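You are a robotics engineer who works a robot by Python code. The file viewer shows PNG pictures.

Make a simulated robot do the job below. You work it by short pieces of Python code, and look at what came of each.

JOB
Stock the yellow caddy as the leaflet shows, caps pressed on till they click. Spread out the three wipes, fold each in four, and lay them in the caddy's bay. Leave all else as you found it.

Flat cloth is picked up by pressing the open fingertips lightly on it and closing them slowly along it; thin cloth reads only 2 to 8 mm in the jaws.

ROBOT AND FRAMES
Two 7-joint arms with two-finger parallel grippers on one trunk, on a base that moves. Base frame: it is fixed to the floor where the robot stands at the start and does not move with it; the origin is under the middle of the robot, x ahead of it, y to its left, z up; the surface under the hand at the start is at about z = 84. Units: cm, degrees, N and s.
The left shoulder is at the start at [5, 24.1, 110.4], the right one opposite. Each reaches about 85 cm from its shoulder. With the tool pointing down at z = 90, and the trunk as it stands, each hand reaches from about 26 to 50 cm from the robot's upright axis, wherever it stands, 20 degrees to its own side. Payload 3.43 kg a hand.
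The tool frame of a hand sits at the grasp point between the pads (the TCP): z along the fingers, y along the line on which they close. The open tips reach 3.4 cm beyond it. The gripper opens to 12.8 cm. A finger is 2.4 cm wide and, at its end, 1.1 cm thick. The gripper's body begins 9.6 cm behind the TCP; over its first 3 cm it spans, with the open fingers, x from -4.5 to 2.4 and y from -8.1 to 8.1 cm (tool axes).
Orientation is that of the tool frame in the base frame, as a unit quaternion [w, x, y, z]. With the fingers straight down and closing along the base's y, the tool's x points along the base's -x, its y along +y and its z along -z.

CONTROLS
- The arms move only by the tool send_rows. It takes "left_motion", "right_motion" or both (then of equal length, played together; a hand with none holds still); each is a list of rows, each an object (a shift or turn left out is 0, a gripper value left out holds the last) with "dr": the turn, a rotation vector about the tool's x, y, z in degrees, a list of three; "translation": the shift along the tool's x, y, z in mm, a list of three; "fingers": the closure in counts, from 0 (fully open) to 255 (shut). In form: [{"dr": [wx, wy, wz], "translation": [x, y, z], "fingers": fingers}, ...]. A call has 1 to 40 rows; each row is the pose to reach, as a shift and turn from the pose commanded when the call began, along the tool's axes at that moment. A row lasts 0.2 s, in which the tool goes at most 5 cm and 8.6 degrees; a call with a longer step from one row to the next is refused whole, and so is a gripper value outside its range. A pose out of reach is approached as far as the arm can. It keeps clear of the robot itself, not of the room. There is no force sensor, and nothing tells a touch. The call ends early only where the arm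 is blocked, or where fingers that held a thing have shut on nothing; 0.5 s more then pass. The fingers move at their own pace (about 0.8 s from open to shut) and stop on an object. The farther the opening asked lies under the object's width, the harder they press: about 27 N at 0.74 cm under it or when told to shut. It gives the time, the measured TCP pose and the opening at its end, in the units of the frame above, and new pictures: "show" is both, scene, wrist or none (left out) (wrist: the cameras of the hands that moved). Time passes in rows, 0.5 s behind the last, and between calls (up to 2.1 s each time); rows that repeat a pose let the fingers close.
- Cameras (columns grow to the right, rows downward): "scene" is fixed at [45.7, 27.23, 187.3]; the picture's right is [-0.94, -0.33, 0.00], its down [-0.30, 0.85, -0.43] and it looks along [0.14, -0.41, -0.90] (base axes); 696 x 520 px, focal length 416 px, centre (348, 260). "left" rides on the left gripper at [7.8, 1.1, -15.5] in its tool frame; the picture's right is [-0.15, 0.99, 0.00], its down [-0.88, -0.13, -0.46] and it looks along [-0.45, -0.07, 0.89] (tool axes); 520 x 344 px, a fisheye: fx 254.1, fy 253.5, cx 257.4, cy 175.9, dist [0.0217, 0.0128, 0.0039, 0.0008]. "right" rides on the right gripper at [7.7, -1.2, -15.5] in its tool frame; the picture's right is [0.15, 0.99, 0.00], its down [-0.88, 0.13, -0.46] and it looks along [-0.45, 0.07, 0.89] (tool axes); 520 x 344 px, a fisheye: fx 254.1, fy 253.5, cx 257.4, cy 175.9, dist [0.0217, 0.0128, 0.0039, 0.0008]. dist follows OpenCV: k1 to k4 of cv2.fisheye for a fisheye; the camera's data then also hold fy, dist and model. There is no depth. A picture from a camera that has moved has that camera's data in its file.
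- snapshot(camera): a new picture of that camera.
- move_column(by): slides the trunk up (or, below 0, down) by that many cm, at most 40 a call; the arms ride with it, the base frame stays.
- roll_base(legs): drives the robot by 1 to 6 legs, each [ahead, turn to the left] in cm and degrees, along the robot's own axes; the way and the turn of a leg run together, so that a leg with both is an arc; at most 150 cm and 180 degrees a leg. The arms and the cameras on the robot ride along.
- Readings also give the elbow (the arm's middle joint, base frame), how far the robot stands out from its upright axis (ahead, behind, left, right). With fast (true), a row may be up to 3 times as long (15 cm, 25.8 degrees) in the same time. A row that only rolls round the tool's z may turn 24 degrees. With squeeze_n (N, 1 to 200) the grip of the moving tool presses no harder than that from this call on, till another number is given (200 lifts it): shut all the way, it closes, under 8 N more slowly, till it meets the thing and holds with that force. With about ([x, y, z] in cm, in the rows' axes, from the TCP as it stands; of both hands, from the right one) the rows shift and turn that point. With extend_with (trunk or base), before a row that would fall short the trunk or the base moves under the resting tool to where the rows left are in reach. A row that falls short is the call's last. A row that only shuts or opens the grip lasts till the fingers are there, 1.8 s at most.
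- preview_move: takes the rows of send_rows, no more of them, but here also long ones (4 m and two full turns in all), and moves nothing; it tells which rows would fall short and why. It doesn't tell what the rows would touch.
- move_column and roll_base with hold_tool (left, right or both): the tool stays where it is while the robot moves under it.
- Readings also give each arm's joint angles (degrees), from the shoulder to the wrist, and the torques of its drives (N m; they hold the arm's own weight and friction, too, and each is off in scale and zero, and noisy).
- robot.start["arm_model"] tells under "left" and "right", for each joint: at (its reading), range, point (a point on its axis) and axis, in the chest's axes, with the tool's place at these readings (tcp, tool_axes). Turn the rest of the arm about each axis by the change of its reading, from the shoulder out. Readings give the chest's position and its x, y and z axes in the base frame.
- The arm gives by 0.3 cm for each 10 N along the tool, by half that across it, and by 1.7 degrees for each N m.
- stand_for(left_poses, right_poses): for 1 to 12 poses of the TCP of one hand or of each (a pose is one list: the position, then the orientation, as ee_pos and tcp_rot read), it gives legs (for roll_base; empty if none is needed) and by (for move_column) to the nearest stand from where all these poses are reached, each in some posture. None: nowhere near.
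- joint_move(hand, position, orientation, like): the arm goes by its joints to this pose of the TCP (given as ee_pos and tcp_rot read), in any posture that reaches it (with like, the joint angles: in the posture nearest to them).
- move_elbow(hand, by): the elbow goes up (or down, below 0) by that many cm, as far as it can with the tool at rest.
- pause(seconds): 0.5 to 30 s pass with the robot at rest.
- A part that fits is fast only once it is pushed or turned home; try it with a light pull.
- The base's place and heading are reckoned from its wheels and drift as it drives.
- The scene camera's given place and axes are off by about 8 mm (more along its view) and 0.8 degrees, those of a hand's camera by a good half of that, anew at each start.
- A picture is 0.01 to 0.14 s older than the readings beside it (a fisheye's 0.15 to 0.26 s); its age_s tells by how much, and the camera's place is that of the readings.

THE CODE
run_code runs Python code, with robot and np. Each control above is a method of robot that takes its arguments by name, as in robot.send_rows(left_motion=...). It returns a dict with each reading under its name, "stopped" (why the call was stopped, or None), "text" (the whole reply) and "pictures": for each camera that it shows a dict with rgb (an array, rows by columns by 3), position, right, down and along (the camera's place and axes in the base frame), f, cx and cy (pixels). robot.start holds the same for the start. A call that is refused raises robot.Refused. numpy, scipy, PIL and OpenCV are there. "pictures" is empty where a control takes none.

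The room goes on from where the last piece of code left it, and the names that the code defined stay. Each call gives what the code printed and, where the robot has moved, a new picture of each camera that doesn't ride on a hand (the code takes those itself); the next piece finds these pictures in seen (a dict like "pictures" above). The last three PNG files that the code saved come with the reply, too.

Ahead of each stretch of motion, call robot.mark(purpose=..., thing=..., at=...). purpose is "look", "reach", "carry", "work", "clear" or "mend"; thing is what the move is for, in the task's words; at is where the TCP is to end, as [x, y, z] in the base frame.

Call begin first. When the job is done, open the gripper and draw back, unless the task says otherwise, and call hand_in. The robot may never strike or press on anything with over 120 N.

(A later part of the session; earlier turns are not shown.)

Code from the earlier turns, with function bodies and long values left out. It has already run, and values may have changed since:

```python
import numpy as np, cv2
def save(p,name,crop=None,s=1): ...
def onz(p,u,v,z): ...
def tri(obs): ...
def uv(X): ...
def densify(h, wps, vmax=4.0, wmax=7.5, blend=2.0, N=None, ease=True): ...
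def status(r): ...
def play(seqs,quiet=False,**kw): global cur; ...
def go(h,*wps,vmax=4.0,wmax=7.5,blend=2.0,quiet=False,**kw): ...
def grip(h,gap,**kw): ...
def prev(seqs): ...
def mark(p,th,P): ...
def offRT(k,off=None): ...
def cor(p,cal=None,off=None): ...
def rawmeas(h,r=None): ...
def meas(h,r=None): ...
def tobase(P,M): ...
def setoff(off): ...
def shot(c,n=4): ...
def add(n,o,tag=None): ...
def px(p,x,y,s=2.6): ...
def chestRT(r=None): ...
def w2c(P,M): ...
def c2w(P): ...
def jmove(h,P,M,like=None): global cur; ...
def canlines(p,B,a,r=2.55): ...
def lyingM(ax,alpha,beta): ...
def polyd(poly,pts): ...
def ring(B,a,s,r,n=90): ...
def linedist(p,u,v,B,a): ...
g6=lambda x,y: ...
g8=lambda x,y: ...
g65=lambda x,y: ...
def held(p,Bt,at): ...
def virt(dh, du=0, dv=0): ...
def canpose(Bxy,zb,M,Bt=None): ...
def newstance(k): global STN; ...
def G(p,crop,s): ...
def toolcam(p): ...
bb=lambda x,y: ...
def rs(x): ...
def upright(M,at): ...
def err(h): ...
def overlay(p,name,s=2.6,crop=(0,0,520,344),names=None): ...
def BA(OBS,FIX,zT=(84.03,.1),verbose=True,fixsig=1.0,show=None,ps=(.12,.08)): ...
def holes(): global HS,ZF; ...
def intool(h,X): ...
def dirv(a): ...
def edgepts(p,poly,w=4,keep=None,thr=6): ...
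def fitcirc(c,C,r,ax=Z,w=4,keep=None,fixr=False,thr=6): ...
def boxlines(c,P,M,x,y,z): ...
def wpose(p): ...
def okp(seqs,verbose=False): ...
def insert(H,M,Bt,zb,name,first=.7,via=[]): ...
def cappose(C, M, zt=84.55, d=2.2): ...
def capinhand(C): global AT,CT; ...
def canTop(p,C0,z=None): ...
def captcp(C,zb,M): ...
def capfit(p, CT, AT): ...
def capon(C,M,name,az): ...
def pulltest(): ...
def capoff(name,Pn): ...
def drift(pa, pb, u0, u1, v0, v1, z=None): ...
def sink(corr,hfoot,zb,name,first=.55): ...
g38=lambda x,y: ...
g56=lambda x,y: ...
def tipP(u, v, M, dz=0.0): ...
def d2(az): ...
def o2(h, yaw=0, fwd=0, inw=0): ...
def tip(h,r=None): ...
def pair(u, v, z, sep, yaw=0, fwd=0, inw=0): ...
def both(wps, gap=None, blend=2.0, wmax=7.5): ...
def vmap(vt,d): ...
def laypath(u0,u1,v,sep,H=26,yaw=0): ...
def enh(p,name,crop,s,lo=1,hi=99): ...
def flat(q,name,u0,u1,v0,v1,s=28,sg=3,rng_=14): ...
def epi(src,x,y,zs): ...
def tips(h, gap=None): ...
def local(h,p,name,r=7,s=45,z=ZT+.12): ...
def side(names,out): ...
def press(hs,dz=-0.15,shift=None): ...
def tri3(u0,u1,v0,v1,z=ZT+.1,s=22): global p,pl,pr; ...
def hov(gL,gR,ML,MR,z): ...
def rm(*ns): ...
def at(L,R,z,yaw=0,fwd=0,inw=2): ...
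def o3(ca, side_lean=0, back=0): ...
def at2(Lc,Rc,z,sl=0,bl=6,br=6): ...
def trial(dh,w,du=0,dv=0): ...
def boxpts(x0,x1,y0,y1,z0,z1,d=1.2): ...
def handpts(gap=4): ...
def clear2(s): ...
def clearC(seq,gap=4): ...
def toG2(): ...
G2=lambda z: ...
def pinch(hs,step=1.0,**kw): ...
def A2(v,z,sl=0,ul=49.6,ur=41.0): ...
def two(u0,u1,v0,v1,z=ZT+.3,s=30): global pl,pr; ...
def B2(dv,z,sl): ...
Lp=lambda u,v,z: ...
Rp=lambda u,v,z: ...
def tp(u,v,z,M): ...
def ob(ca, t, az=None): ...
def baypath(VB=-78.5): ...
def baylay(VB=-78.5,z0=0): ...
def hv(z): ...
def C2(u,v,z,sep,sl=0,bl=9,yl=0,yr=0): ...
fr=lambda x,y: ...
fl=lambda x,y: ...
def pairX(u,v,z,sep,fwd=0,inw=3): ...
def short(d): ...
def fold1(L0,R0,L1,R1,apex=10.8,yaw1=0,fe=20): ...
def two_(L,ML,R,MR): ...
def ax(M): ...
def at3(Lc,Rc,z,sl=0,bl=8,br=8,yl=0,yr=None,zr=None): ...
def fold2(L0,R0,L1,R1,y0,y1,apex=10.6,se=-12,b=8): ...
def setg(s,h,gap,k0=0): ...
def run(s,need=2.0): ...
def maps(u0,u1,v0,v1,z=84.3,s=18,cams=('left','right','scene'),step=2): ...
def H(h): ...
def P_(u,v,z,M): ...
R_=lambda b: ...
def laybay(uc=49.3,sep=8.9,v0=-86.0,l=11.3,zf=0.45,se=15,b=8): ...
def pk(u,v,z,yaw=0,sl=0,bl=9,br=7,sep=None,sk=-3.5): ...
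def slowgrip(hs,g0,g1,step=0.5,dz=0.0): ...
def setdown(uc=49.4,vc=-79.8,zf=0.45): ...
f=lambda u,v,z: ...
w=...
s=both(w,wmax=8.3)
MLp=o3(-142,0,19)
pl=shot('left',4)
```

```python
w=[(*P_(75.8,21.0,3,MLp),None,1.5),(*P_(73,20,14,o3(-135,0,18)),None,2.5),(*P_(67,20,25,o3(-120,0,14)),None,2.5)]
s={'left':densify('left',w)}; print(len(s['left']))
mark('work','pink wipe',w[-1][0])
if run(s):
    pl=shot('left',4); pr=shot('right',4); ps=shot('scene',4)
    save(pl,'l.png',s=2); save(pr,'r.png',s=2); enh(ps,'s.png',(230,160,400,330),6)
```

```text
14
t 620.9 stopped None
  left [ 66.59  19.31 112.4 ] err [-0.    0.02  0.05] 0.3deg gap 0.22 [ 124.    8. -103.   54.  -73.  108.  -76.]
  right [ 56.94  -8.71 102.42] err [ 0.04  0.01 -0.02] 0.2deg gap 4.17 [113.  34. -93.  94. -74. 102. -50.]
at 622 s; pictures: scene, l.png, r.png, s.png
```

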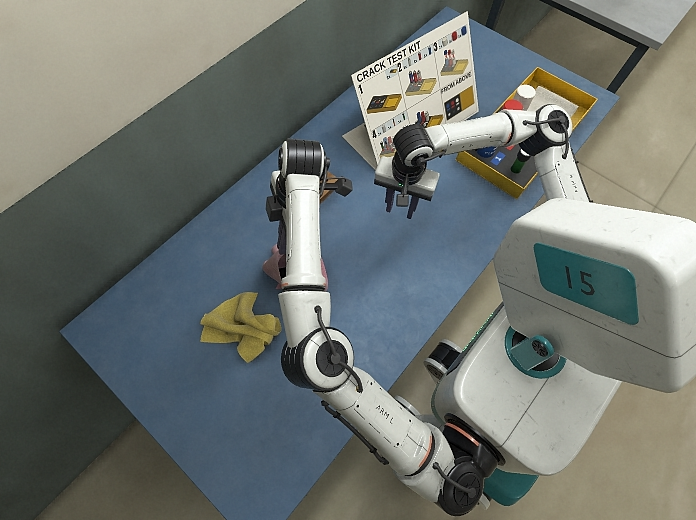

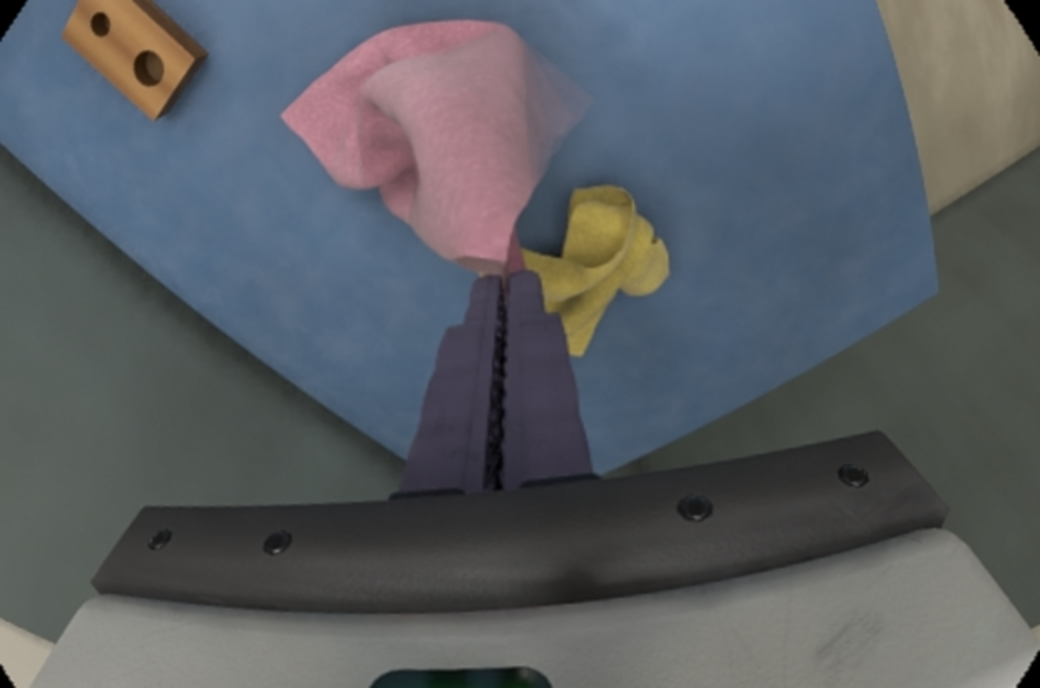

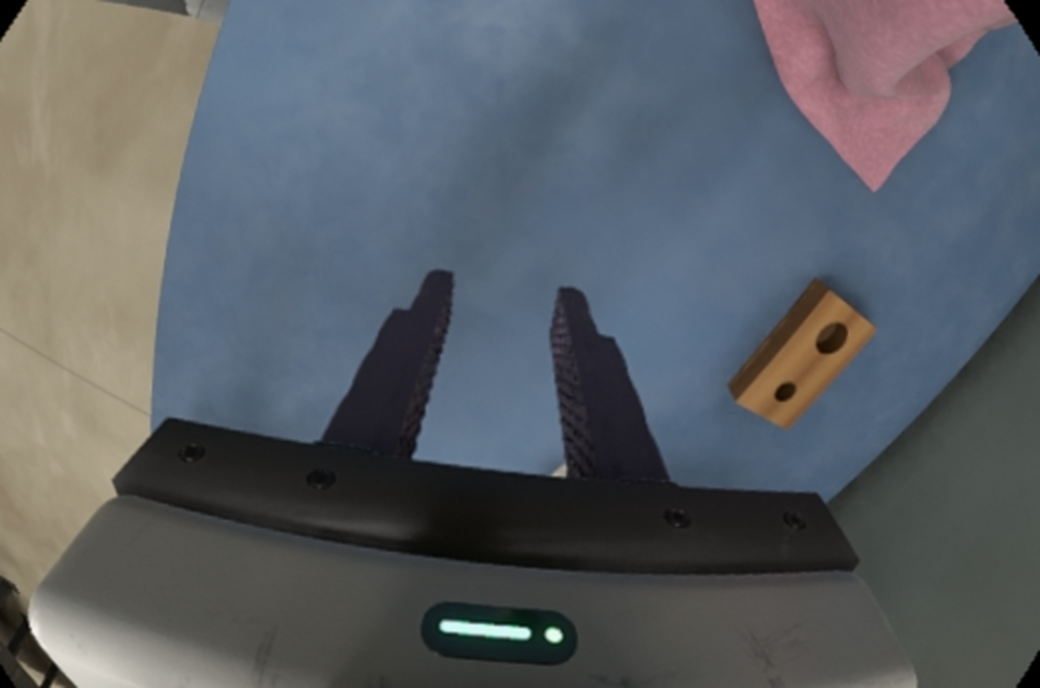

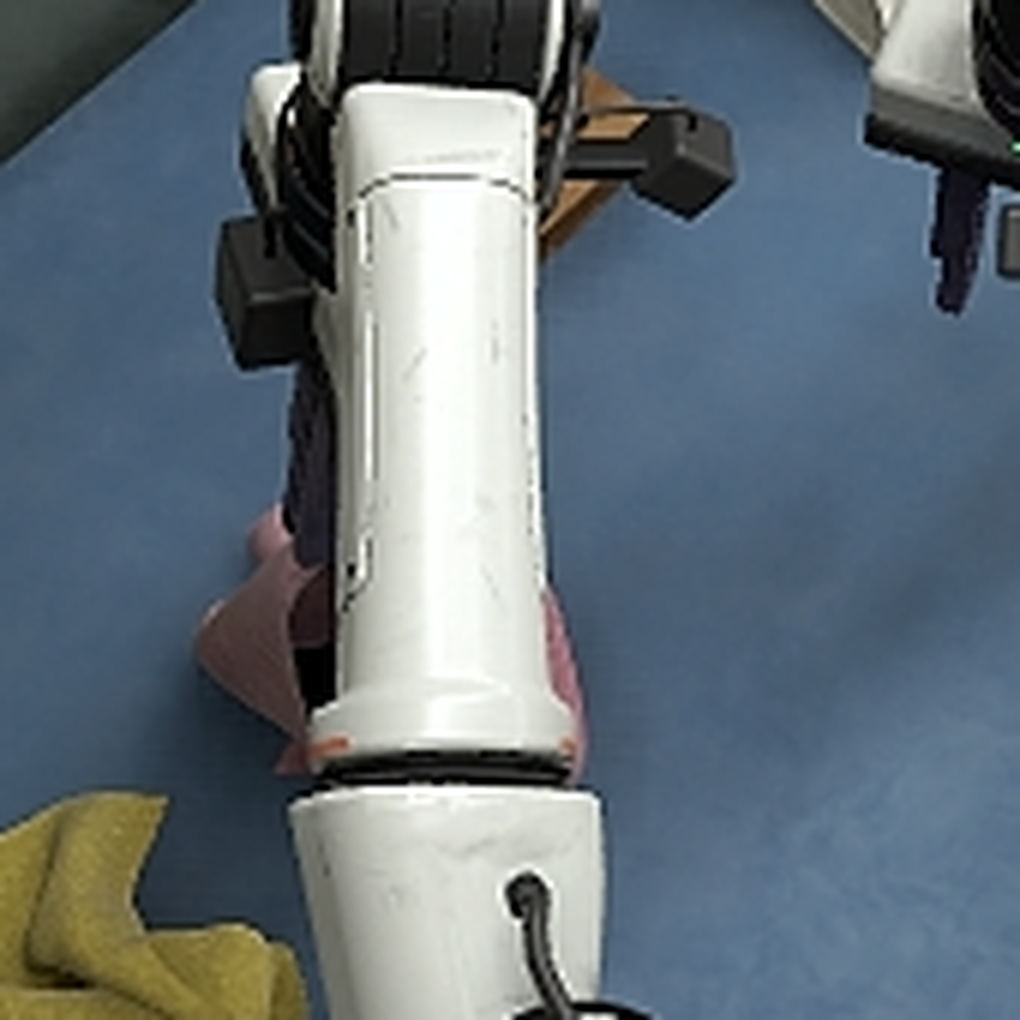

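```python
pl=shot('left',8)
enh(pl,'l.png',(120,0,320,160),6)
c=cor(pl)
for px in [(296,48.5),(141,58),(252,12)]:
    print(px,[np.round(uv(onz(c,px[0],px[1],z)),1) for z in (84.2,87,90)])
print(np.round(uv(c['position']),1))
```

```text
(296, 48.5) [array([59.9, 22.7, 84.2]), array([59.9, 21.9, 87. ]), array([59.9, 21. , 90. ])]
(141, 58) [array([80. ,  7.3, 84.2]), array([78.6,  7.5, 87. ]), array([77.1,  7.8, 90. ])]
(252, 12) [array([61.8, 13.9, 84.2]), array([61.7, 13.7, 87. ]), array([61.5, 13.4, 90. ])]
[ 60.2  10.8 125. ]
at 624 s; pictures: l.png
```

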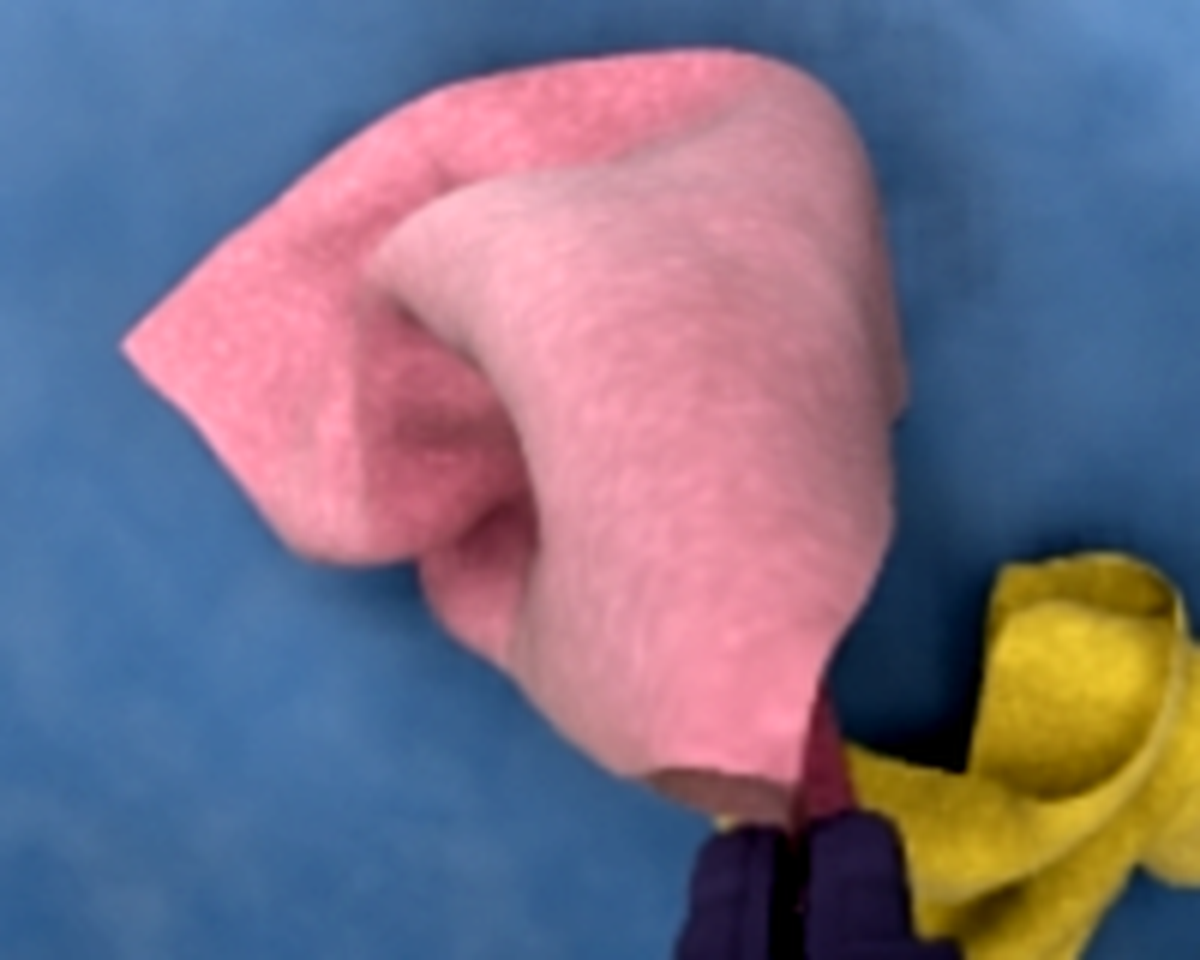

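```python
ps=shot('scene',6); cs_=cor(ps)
enh(ps,'s.png',(250,230,345,310),10)
print(tri([(c,270.5,68),(cs_,276,288.7)]) if True else '')
for px in [(276,288.7),(262.5,268),(272,246)]:
    print(px,[np.round(uv(onz(cs_,px[0],px[1],z)),1) for z in (84.2,88,92,98)])
print([np.round(uv(onz(c,270.5,68,z)),1) for z in (84.2,88,92,98)])
```

```text
(array([70.63, -3.69, 88.93]), [2.67, 2.67])
(276, 288.7) [array([71.2, 23.3, 84.2]), array([69.8, 23.9, 88. ]), array([68.2, 24.6, 92. ]), array([65.9, 25.7, 98. ])]
(262.5, 268) [array([78.2, 21.4, 84.2]), array([76.5, 22.2, 88. ]), array([74.7, 23. , 92. ]), array([71.9, 24.1, 98. ])]
(272, 246) [array([81.1, 15.1, 84.2]), array([79.2, 16.1, 88. ]), array([77.3, 17.1, 92. ]), array([74.4, 18.6, 98. ])]
[array([65.1, 22.9, 84.2]), array([64.7, 21.8, 88. ]), array([64.2, 20.6, 92. ]), array([63.4, 18.8, 98. ])]
at 624 s; pictures: s.png
```

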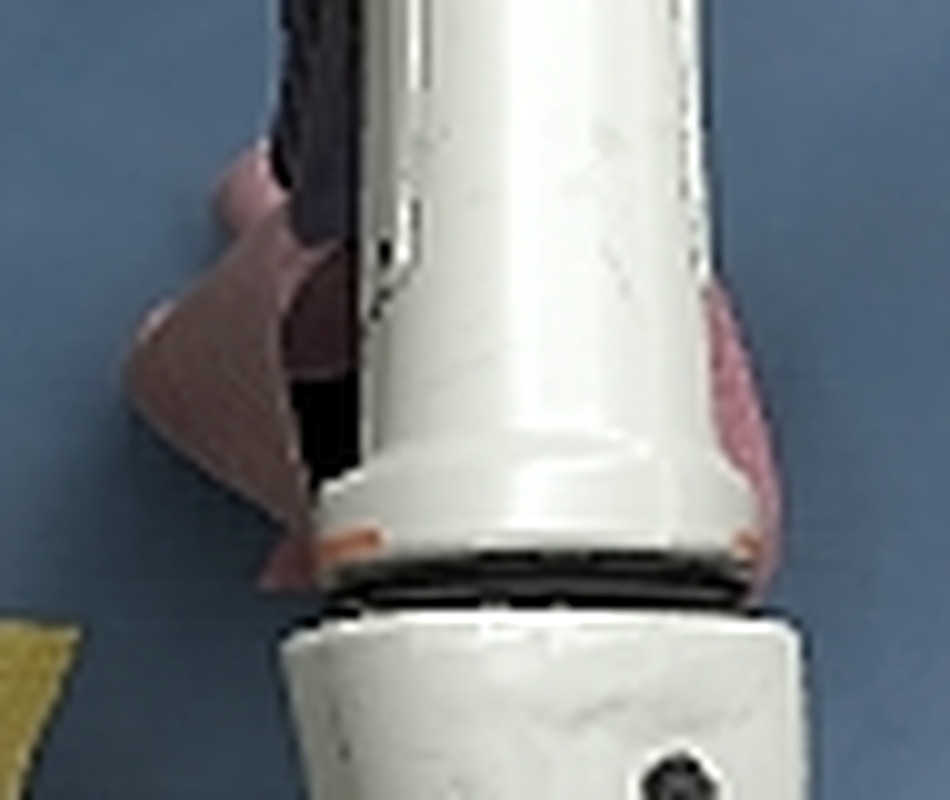

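```python
w=[(two_((61,15,29),o3(-100,0,5),(52,-14,14),o3(85,0,0)),2.5),(two_((52,9,29),o3(-72,0,-4),(46,-19,12),o3(55,0,-8)),2.5)]
s=both(w); print(len(s['left']),clear2(s))
mark('work','pink wipe',w[-1][0]['left'][0])
if run(s):
    robot.pause(seconds=0.8)
    pl=shot('left',2); pr=shot('right',2); ps=shot('scene',2)
    save(pl,'l.png',s=2); save(pr,'r.png',s=2); enh(ps,'s.png',(270,200,440,370),6)
```

```text
10 [ 6.6  7.6  9.1 10.9 12.5 13.4 14.4 15.2 16.  16.2]
t 626.2 stopped None
  left [ 51.95   9.26 116.44] err [ 0.02  0.03 -0.  ] 0.1deg gap 0.22 [ 139.   12. -103.   76.  -43.   96.   -7.]
  right [ 45.79 -19.34  99.45] err [0.06 0.05 0.03] 0.2deg gap 4.17 [117.  72. -94. 125. -70.  95.  -1.]
at 627 s; pictures: scene, l.png, r.png, s.png
```

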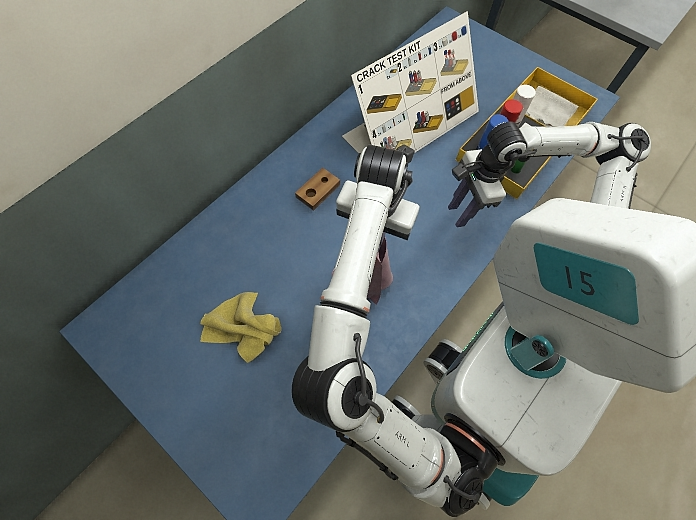

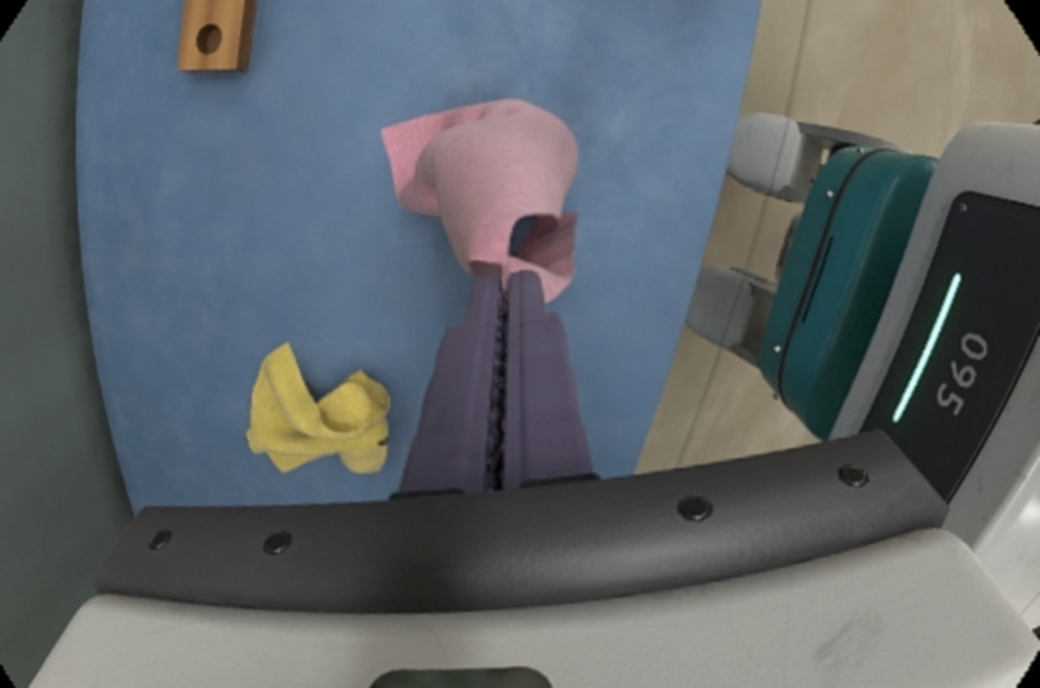

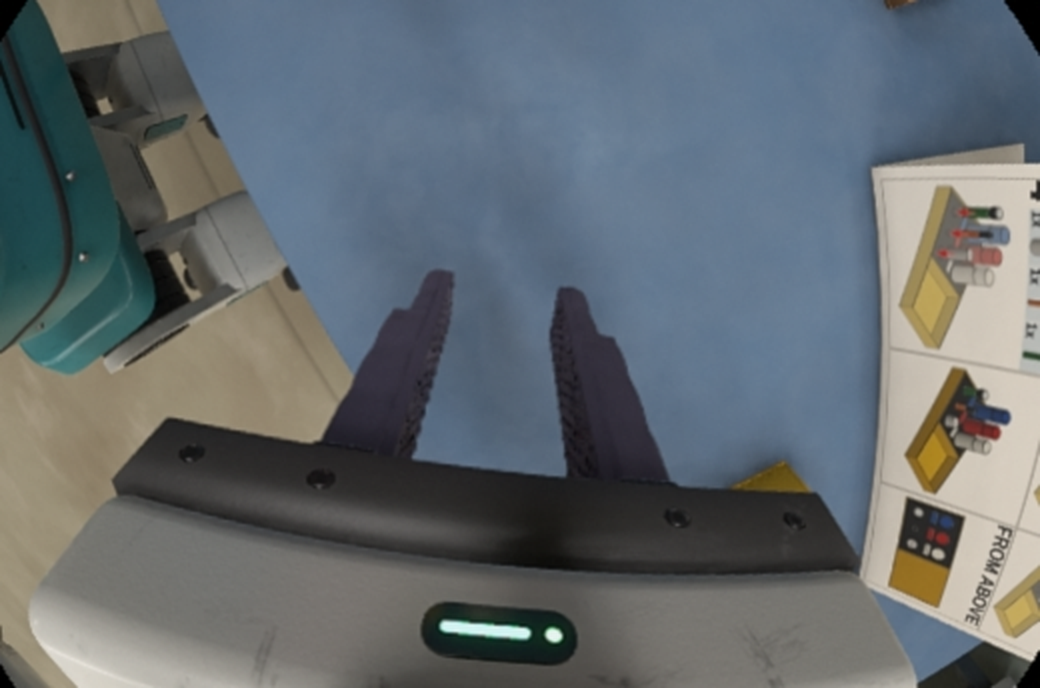

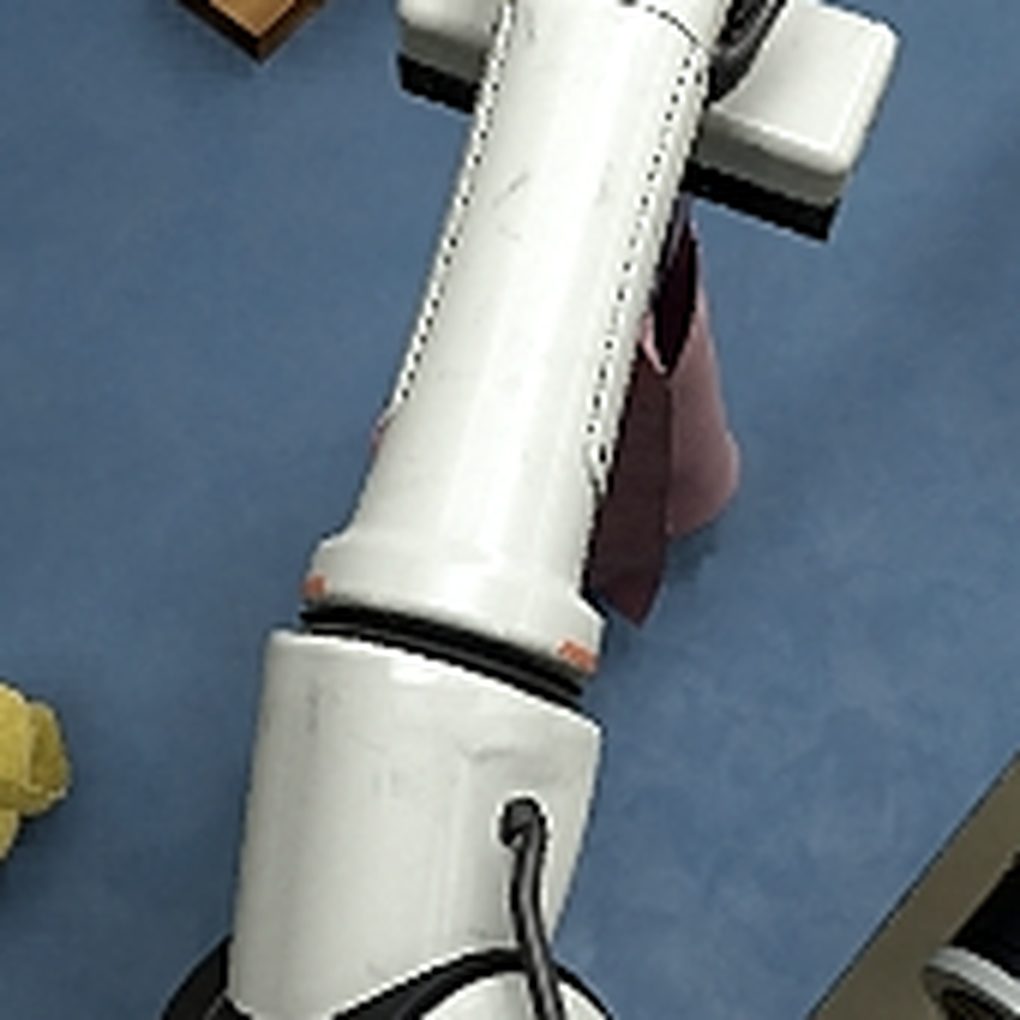

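```python
pl=shot('left',6); ps=shot('scene',6); c=cor(pl); cs_=cor(ps)
enh(pl,'l.png',(180,40,310,170),8); enh(ps,'s.png',(350,230,410,320),10)
X,e=tri([(c,288.2,106.2),(cs_,376.5,304)]); print(np.round(uv(X),1),e)
```

```text
[47.5  8.9 85.5] [1.07, 1.07]
at 627 s; pictures: l.png, s.png
```

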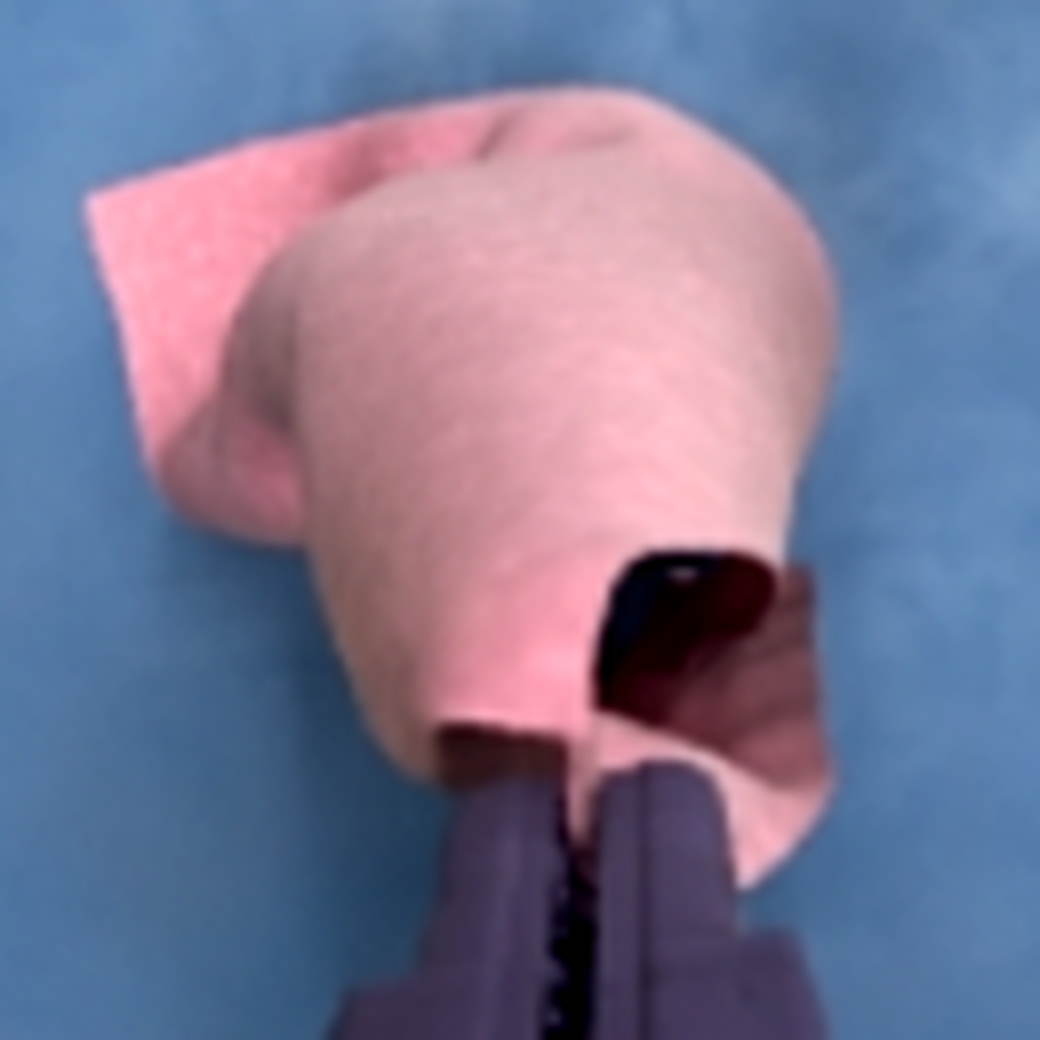

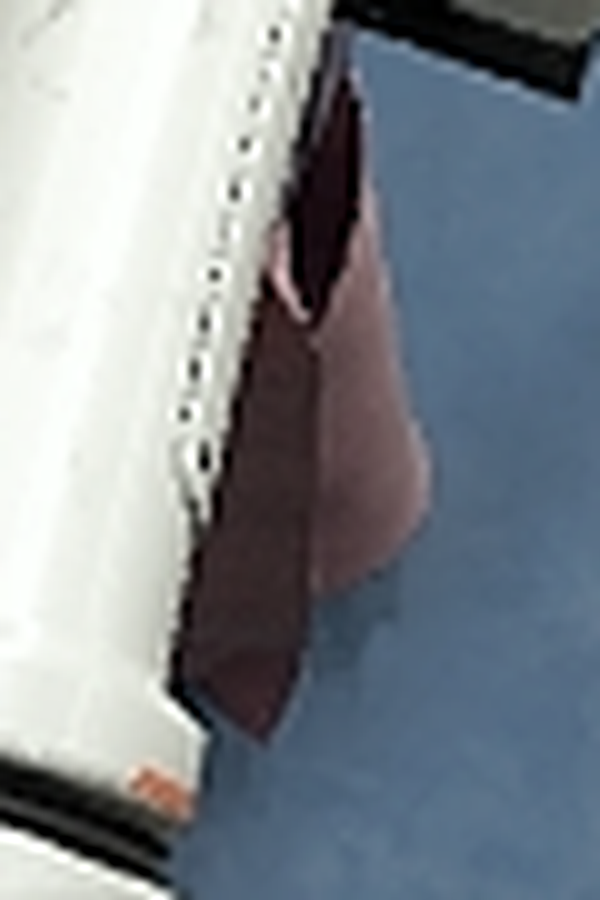

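```python
MRg=o3(90,0,-55); print(ax(MRg))
w=[(*P_(46,-8,9,o3(80,0,-35)),None,3),(*P_(47,1.5,6.5,MRg),5.0,2)]
sr=densify('right',w); s={'right':sr,'left':[(*H('left'),255)]*len(sr)}
print(len(sr),clear2(s))
mark('reach','pink wipe',w[-1][0])
if run({'right':sr}):
    pr=shot('right',4); pl=shot('left',4); save(pr,'r.png',s=2); enh(pl,'l.png',(180,20,340,170),6)
```

```text
[[-0.0, 0.57, 0.82], [1.0, 0.0, 0.0], [0.0, 0.82, -0.57]]
12 [16.3 16.7 16.6 16.6 16.7 16.6 16.2 15.7 15.2 14.7 14.4 14.4]
t 630.3 stopped None
  left [ 51.96   9.23 116.42] err [ 0.03  0.   -0.02] 0.1deg gap 0.22 [ 139.   12. -104.   76.  -42.   96.   -8.]
  right [47.   -1.26 92.5 ] err [ 0.    0.03 -0.  ] 0.3deg gap 4.87 [ 89.  68. -98. 124. -52.  43. -57.]
at 630 s; pictures: scene, r.png, l.png
```

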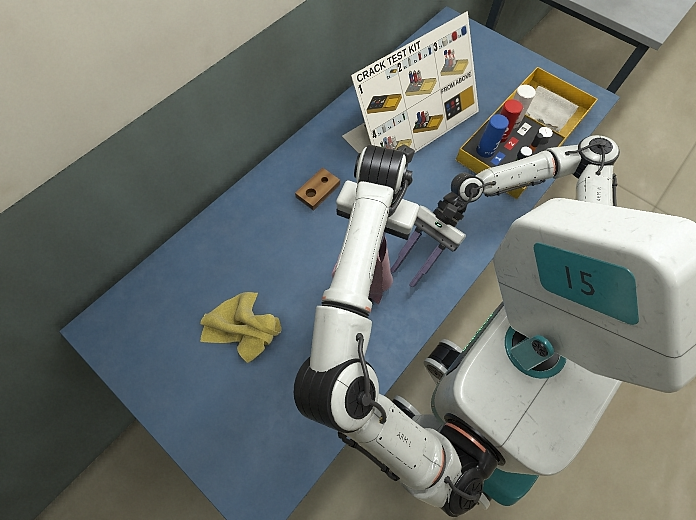

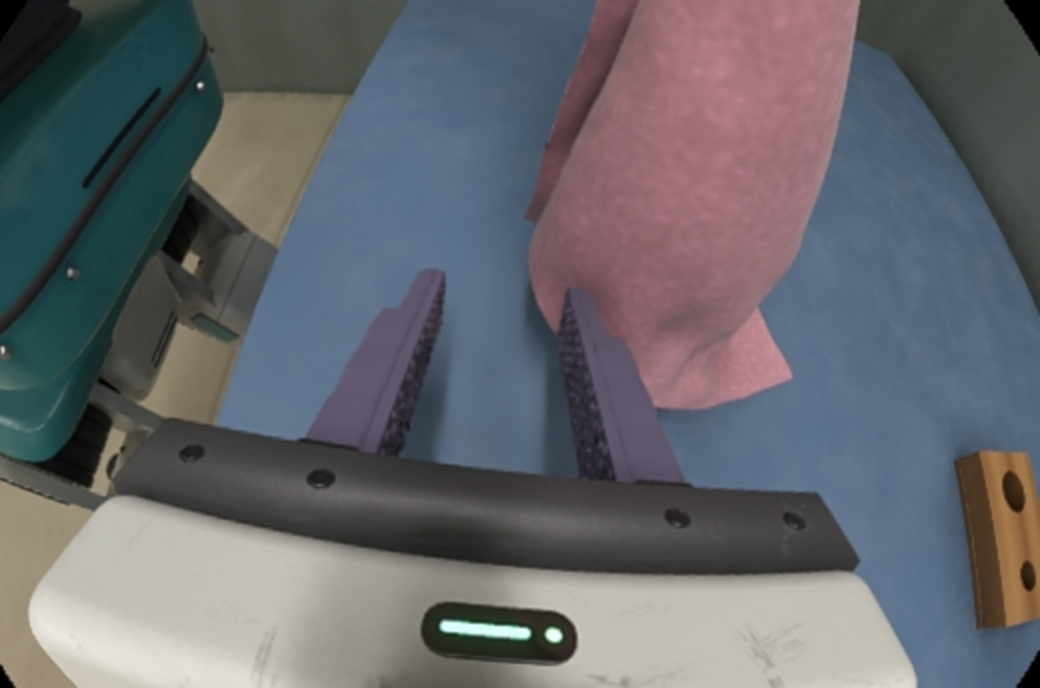

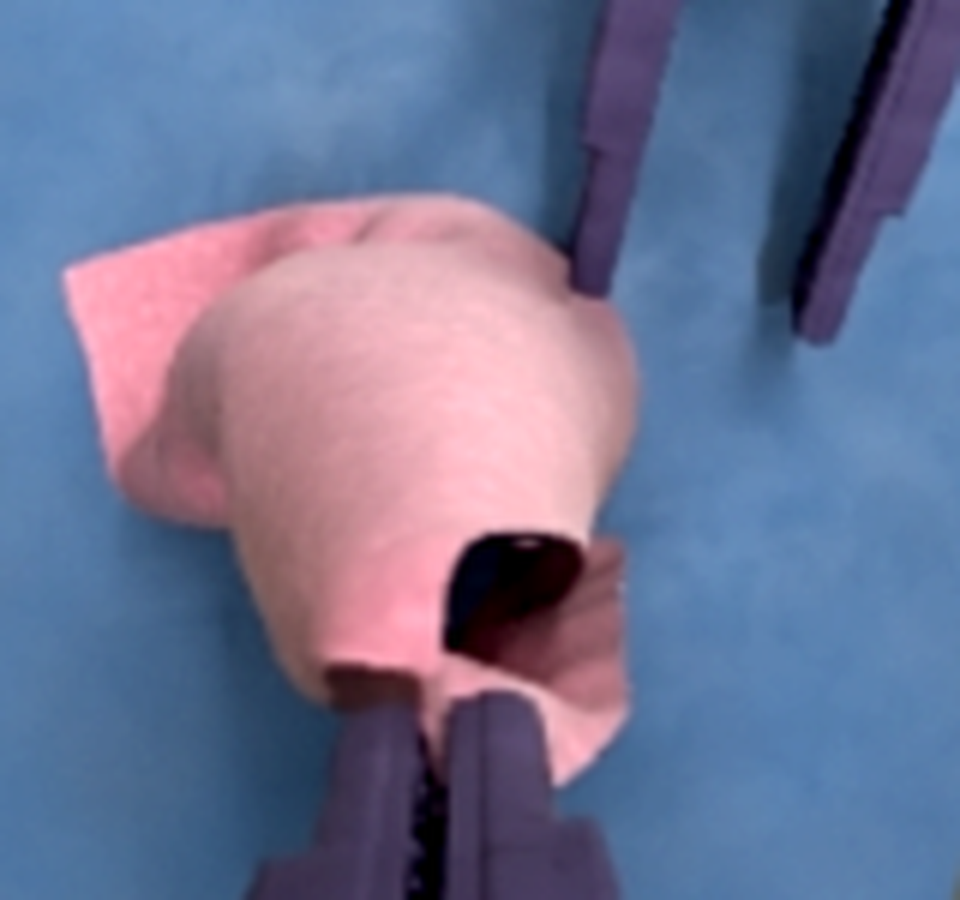

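```python
cl=cor(pl); cr=cor(pr)
enh(pr,'r.png',(230,0,350,170),7)
X,e=tri([(cl,283.7,110),(cr,262.7,109)]); print(np.round(uv(X),2),e)
X2,e=tri([(cs_,376.5,304),(cr,262.7,109)]); print(np.round(uv(X2),2),e)
def onv(p,x,y,v):
    a=uv(onz(p,x,y,84.)); o=uv(p['position']); t=(v-o[1])/(a[1]-o[1]); return o+(a-o)*t
for px in [(272.5,73),(285,40),(270,110),(279,90),(295,55),(265,135)]:
    print(px,[np.round(onv(cr,*px,v),1) for v in (6,9,11)])
print(np.round(uv(cr['position']),1))
```

```text
[47.62  8.77 88.03] [0.06, 0.06]
[47.96  9.91 86.83] [0.21, 0.21]
(272.5, 73) [array([47.7,  6. , 95.4]), array([47.9,  9. , 92.9]), array([48.1, 11. , 91.3])]
(285, 40) [array([48. ,  6. , 98.6]), array([48.4,  9. , 96.8]), array([48.6, 11. , 95.5])]
(270, 110) [array([48.2,  6. , 91. ]), array([48.5,  9. , 87.8]), array([48.7, 11. , 85.6])]
(279, 90) [array([48.5,  6. , 93.7]), array([48.9,  9. , 90.9]), array([49.2, 11. , 89.1])]
(295, 55) [array([49. ,  6. , 97.5]), array([49.5,  9. , 95.4]), array([49.8, 11. , 94. ])]
(265, 135) [array([48.2,  6. , 87.1]), array([48.6,  9. , 83.1]), array([48.8, 11. , 80.5])]
[ 46.4  -9.8 108.2]
at 630 s; pictures: r.png
```

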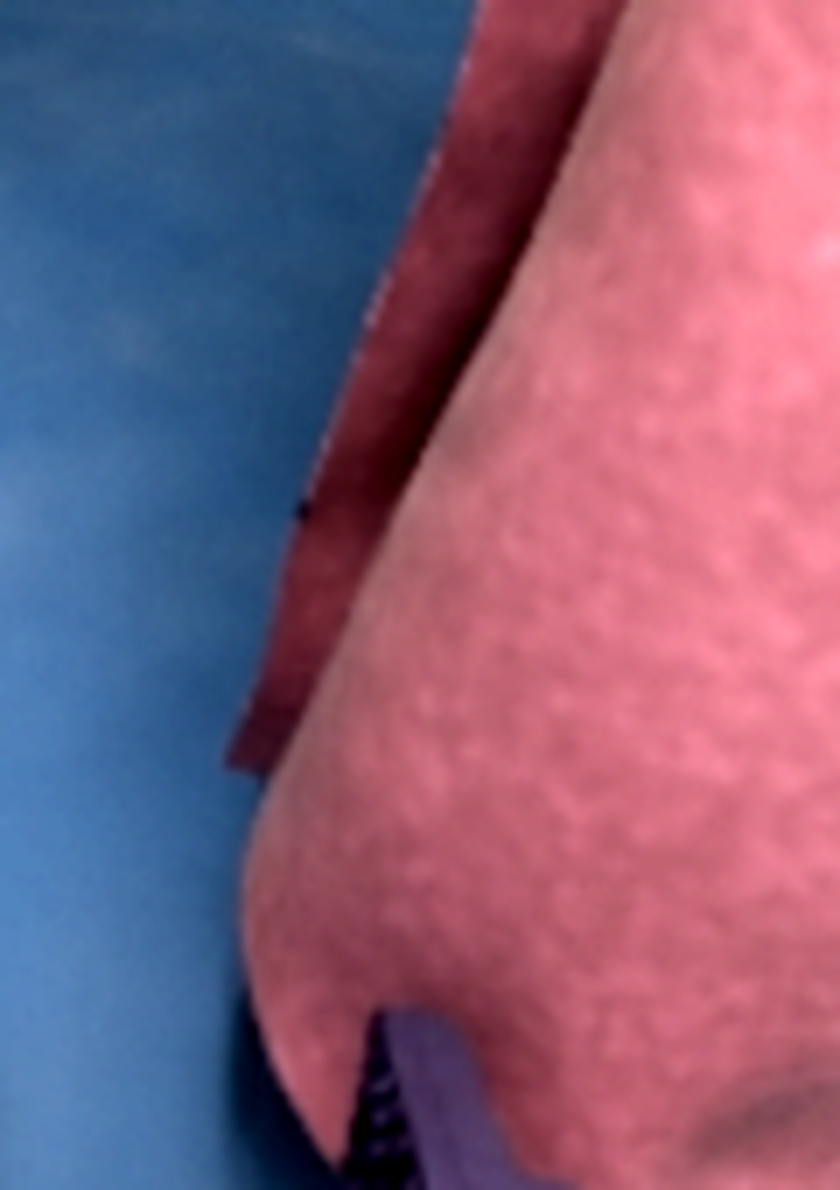

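```python
MRg=o3(80,0,-55)
go('right',(*P_(46.2,4.5,5.8,MRg),3.0,1.2),(*P_(46.75,8.2,4.6,MRg),3.0,1.0))
pr=shot('right',3); pl=shot('left',3); enh(pr,'r.png',(180,40,340,200),6); enh(pl,'l.png',(230,50,330,150),9)
```

```text
t 632.3 stopped None
  left [ 51.95   9.24 116.42] err [ 0.03  0.01 -0.02] 0.1deg gap 0.22 [ 139.   12. -104.   76.  -42.   96.   -8.]
  right [46.25  5.42 90.61] err [-0.01 -0.03  0.01] 0.3deg gap 2.97 [  94.   58. -109.  133.  -87.   23.  -14.]
at 633 s; pictures: scene, r.png, l.png
```

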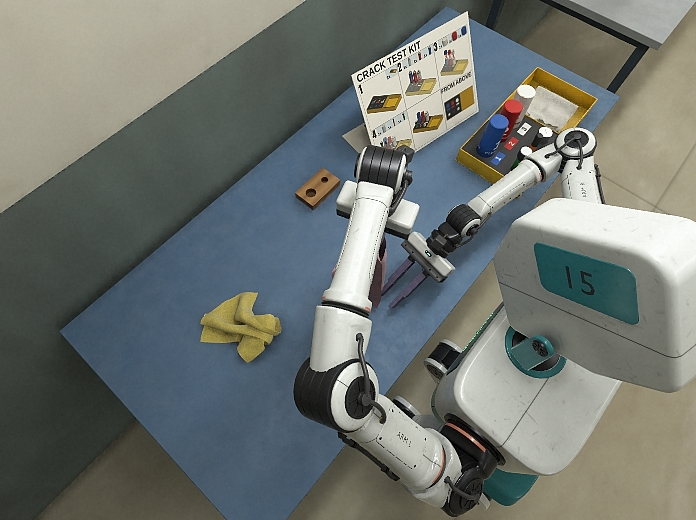

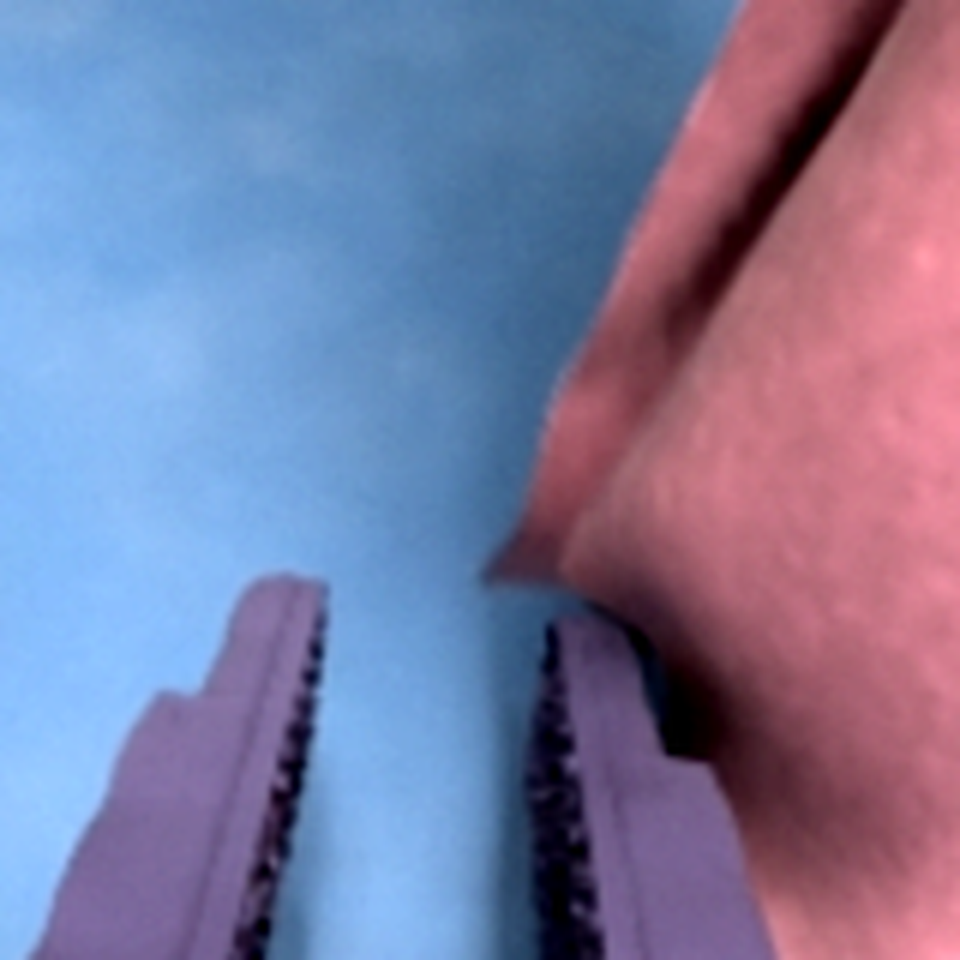

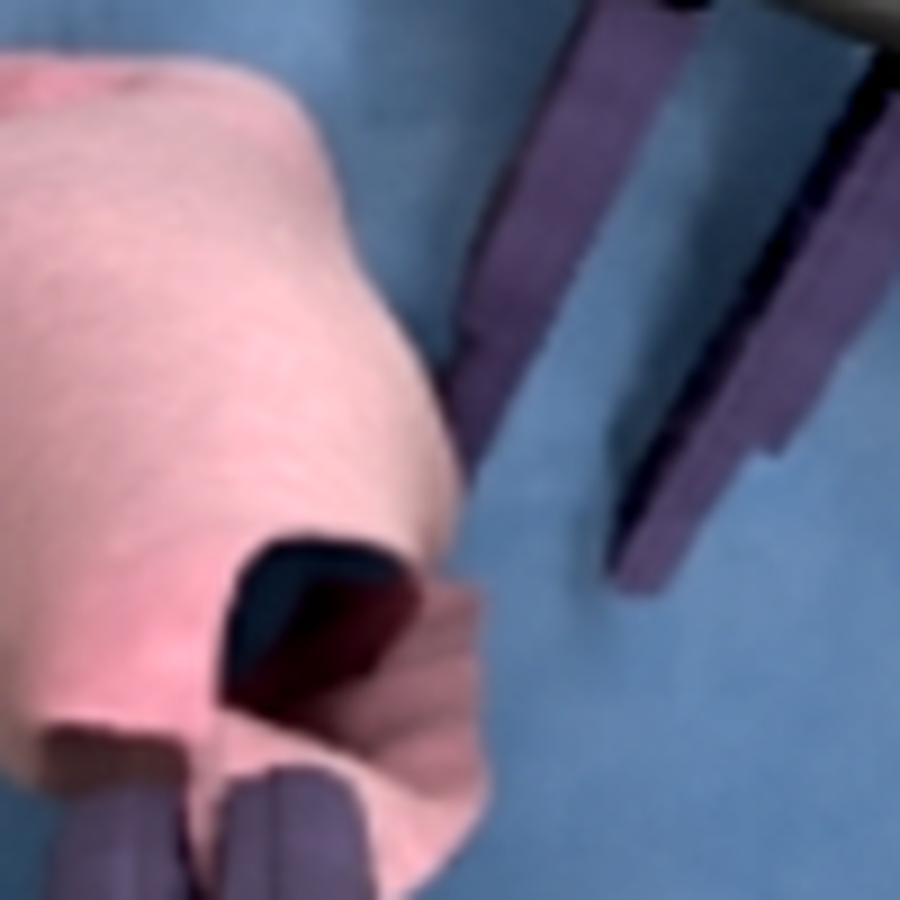

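```python
cl=cor(pl); cr2=cor(pr)
X,e=tri([(cl,283.3,115.6),(cr2,260.3,136.3)]); print(np.round(uv(X),2),e)
X,e=tri([(cr,262.7,109),(cr2,260.3,136.3)]); print(np.round(uv(X),2),e)
print(tip('right'))
for px in [(273.3,135.5),(268,122),(272,105)]:
    print(px,[np.round(onv(cr2,*px,v),1) for v in (7,8,9,10,11)])
```

```text
[47.55  9.65 88.84] [0.02, 0.02]
[48.21 12.78 84.03] [0.37, 0.37]
[46.74  8.16 88.65]
(273.3, 135.5) [array([47.7,  7. , 92.6]), array([48.1,  8. , 91.2]), array([48.4,  9. , 89.8]), array([48.8, 10. , 88.5]), array([49.2, 11. , 87.1])]
(268, 122) [array([47.1,  7. , 94.1]), array([47.4,  8. , 92.8]), array([47.7,  9. , 91.6]), array([48. , 10. , 90.4]), array([48.3, 11. , 89.1])]
(272, 105) [array([47.1,  7. , 95.7]), array([47.4,  8. , 94.6]), array([47.7,  9. , 93.5]), array([48. , 10. , 92.4]), array([48.3, 11. , 91.3])]
at 633 s; pictures: none, as the robot has not moved
```

```python
go('right',(*P_(47.1,10.0,4.7,MRg),3.0,0.8),(*P_(47.5,12.3,4.6,MRg),3.0,0.8))
pr=shot('right',3); pl=shot('left',3); enh(pr,'r.png',(180,60,340,220),6); enh(pl,'l.png',(230,70,330,170),9)
```

```text
t 634.9 stopped None
  left [ 51.96   9.25 116.43] err [ 0.03  0.03 -0.01] 0.1deg gap 0.22 [ 140.   11. -104.   76.  -42.   96.   -8.]
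  right [47.    9.62 90.61] err [-0.01  0.07  0.01] 0.3deg gap 2.97 [  95.   48. -109.  130. -100.   22.    3.]
at 635 s; pictures: scene, r.png, l.png
```

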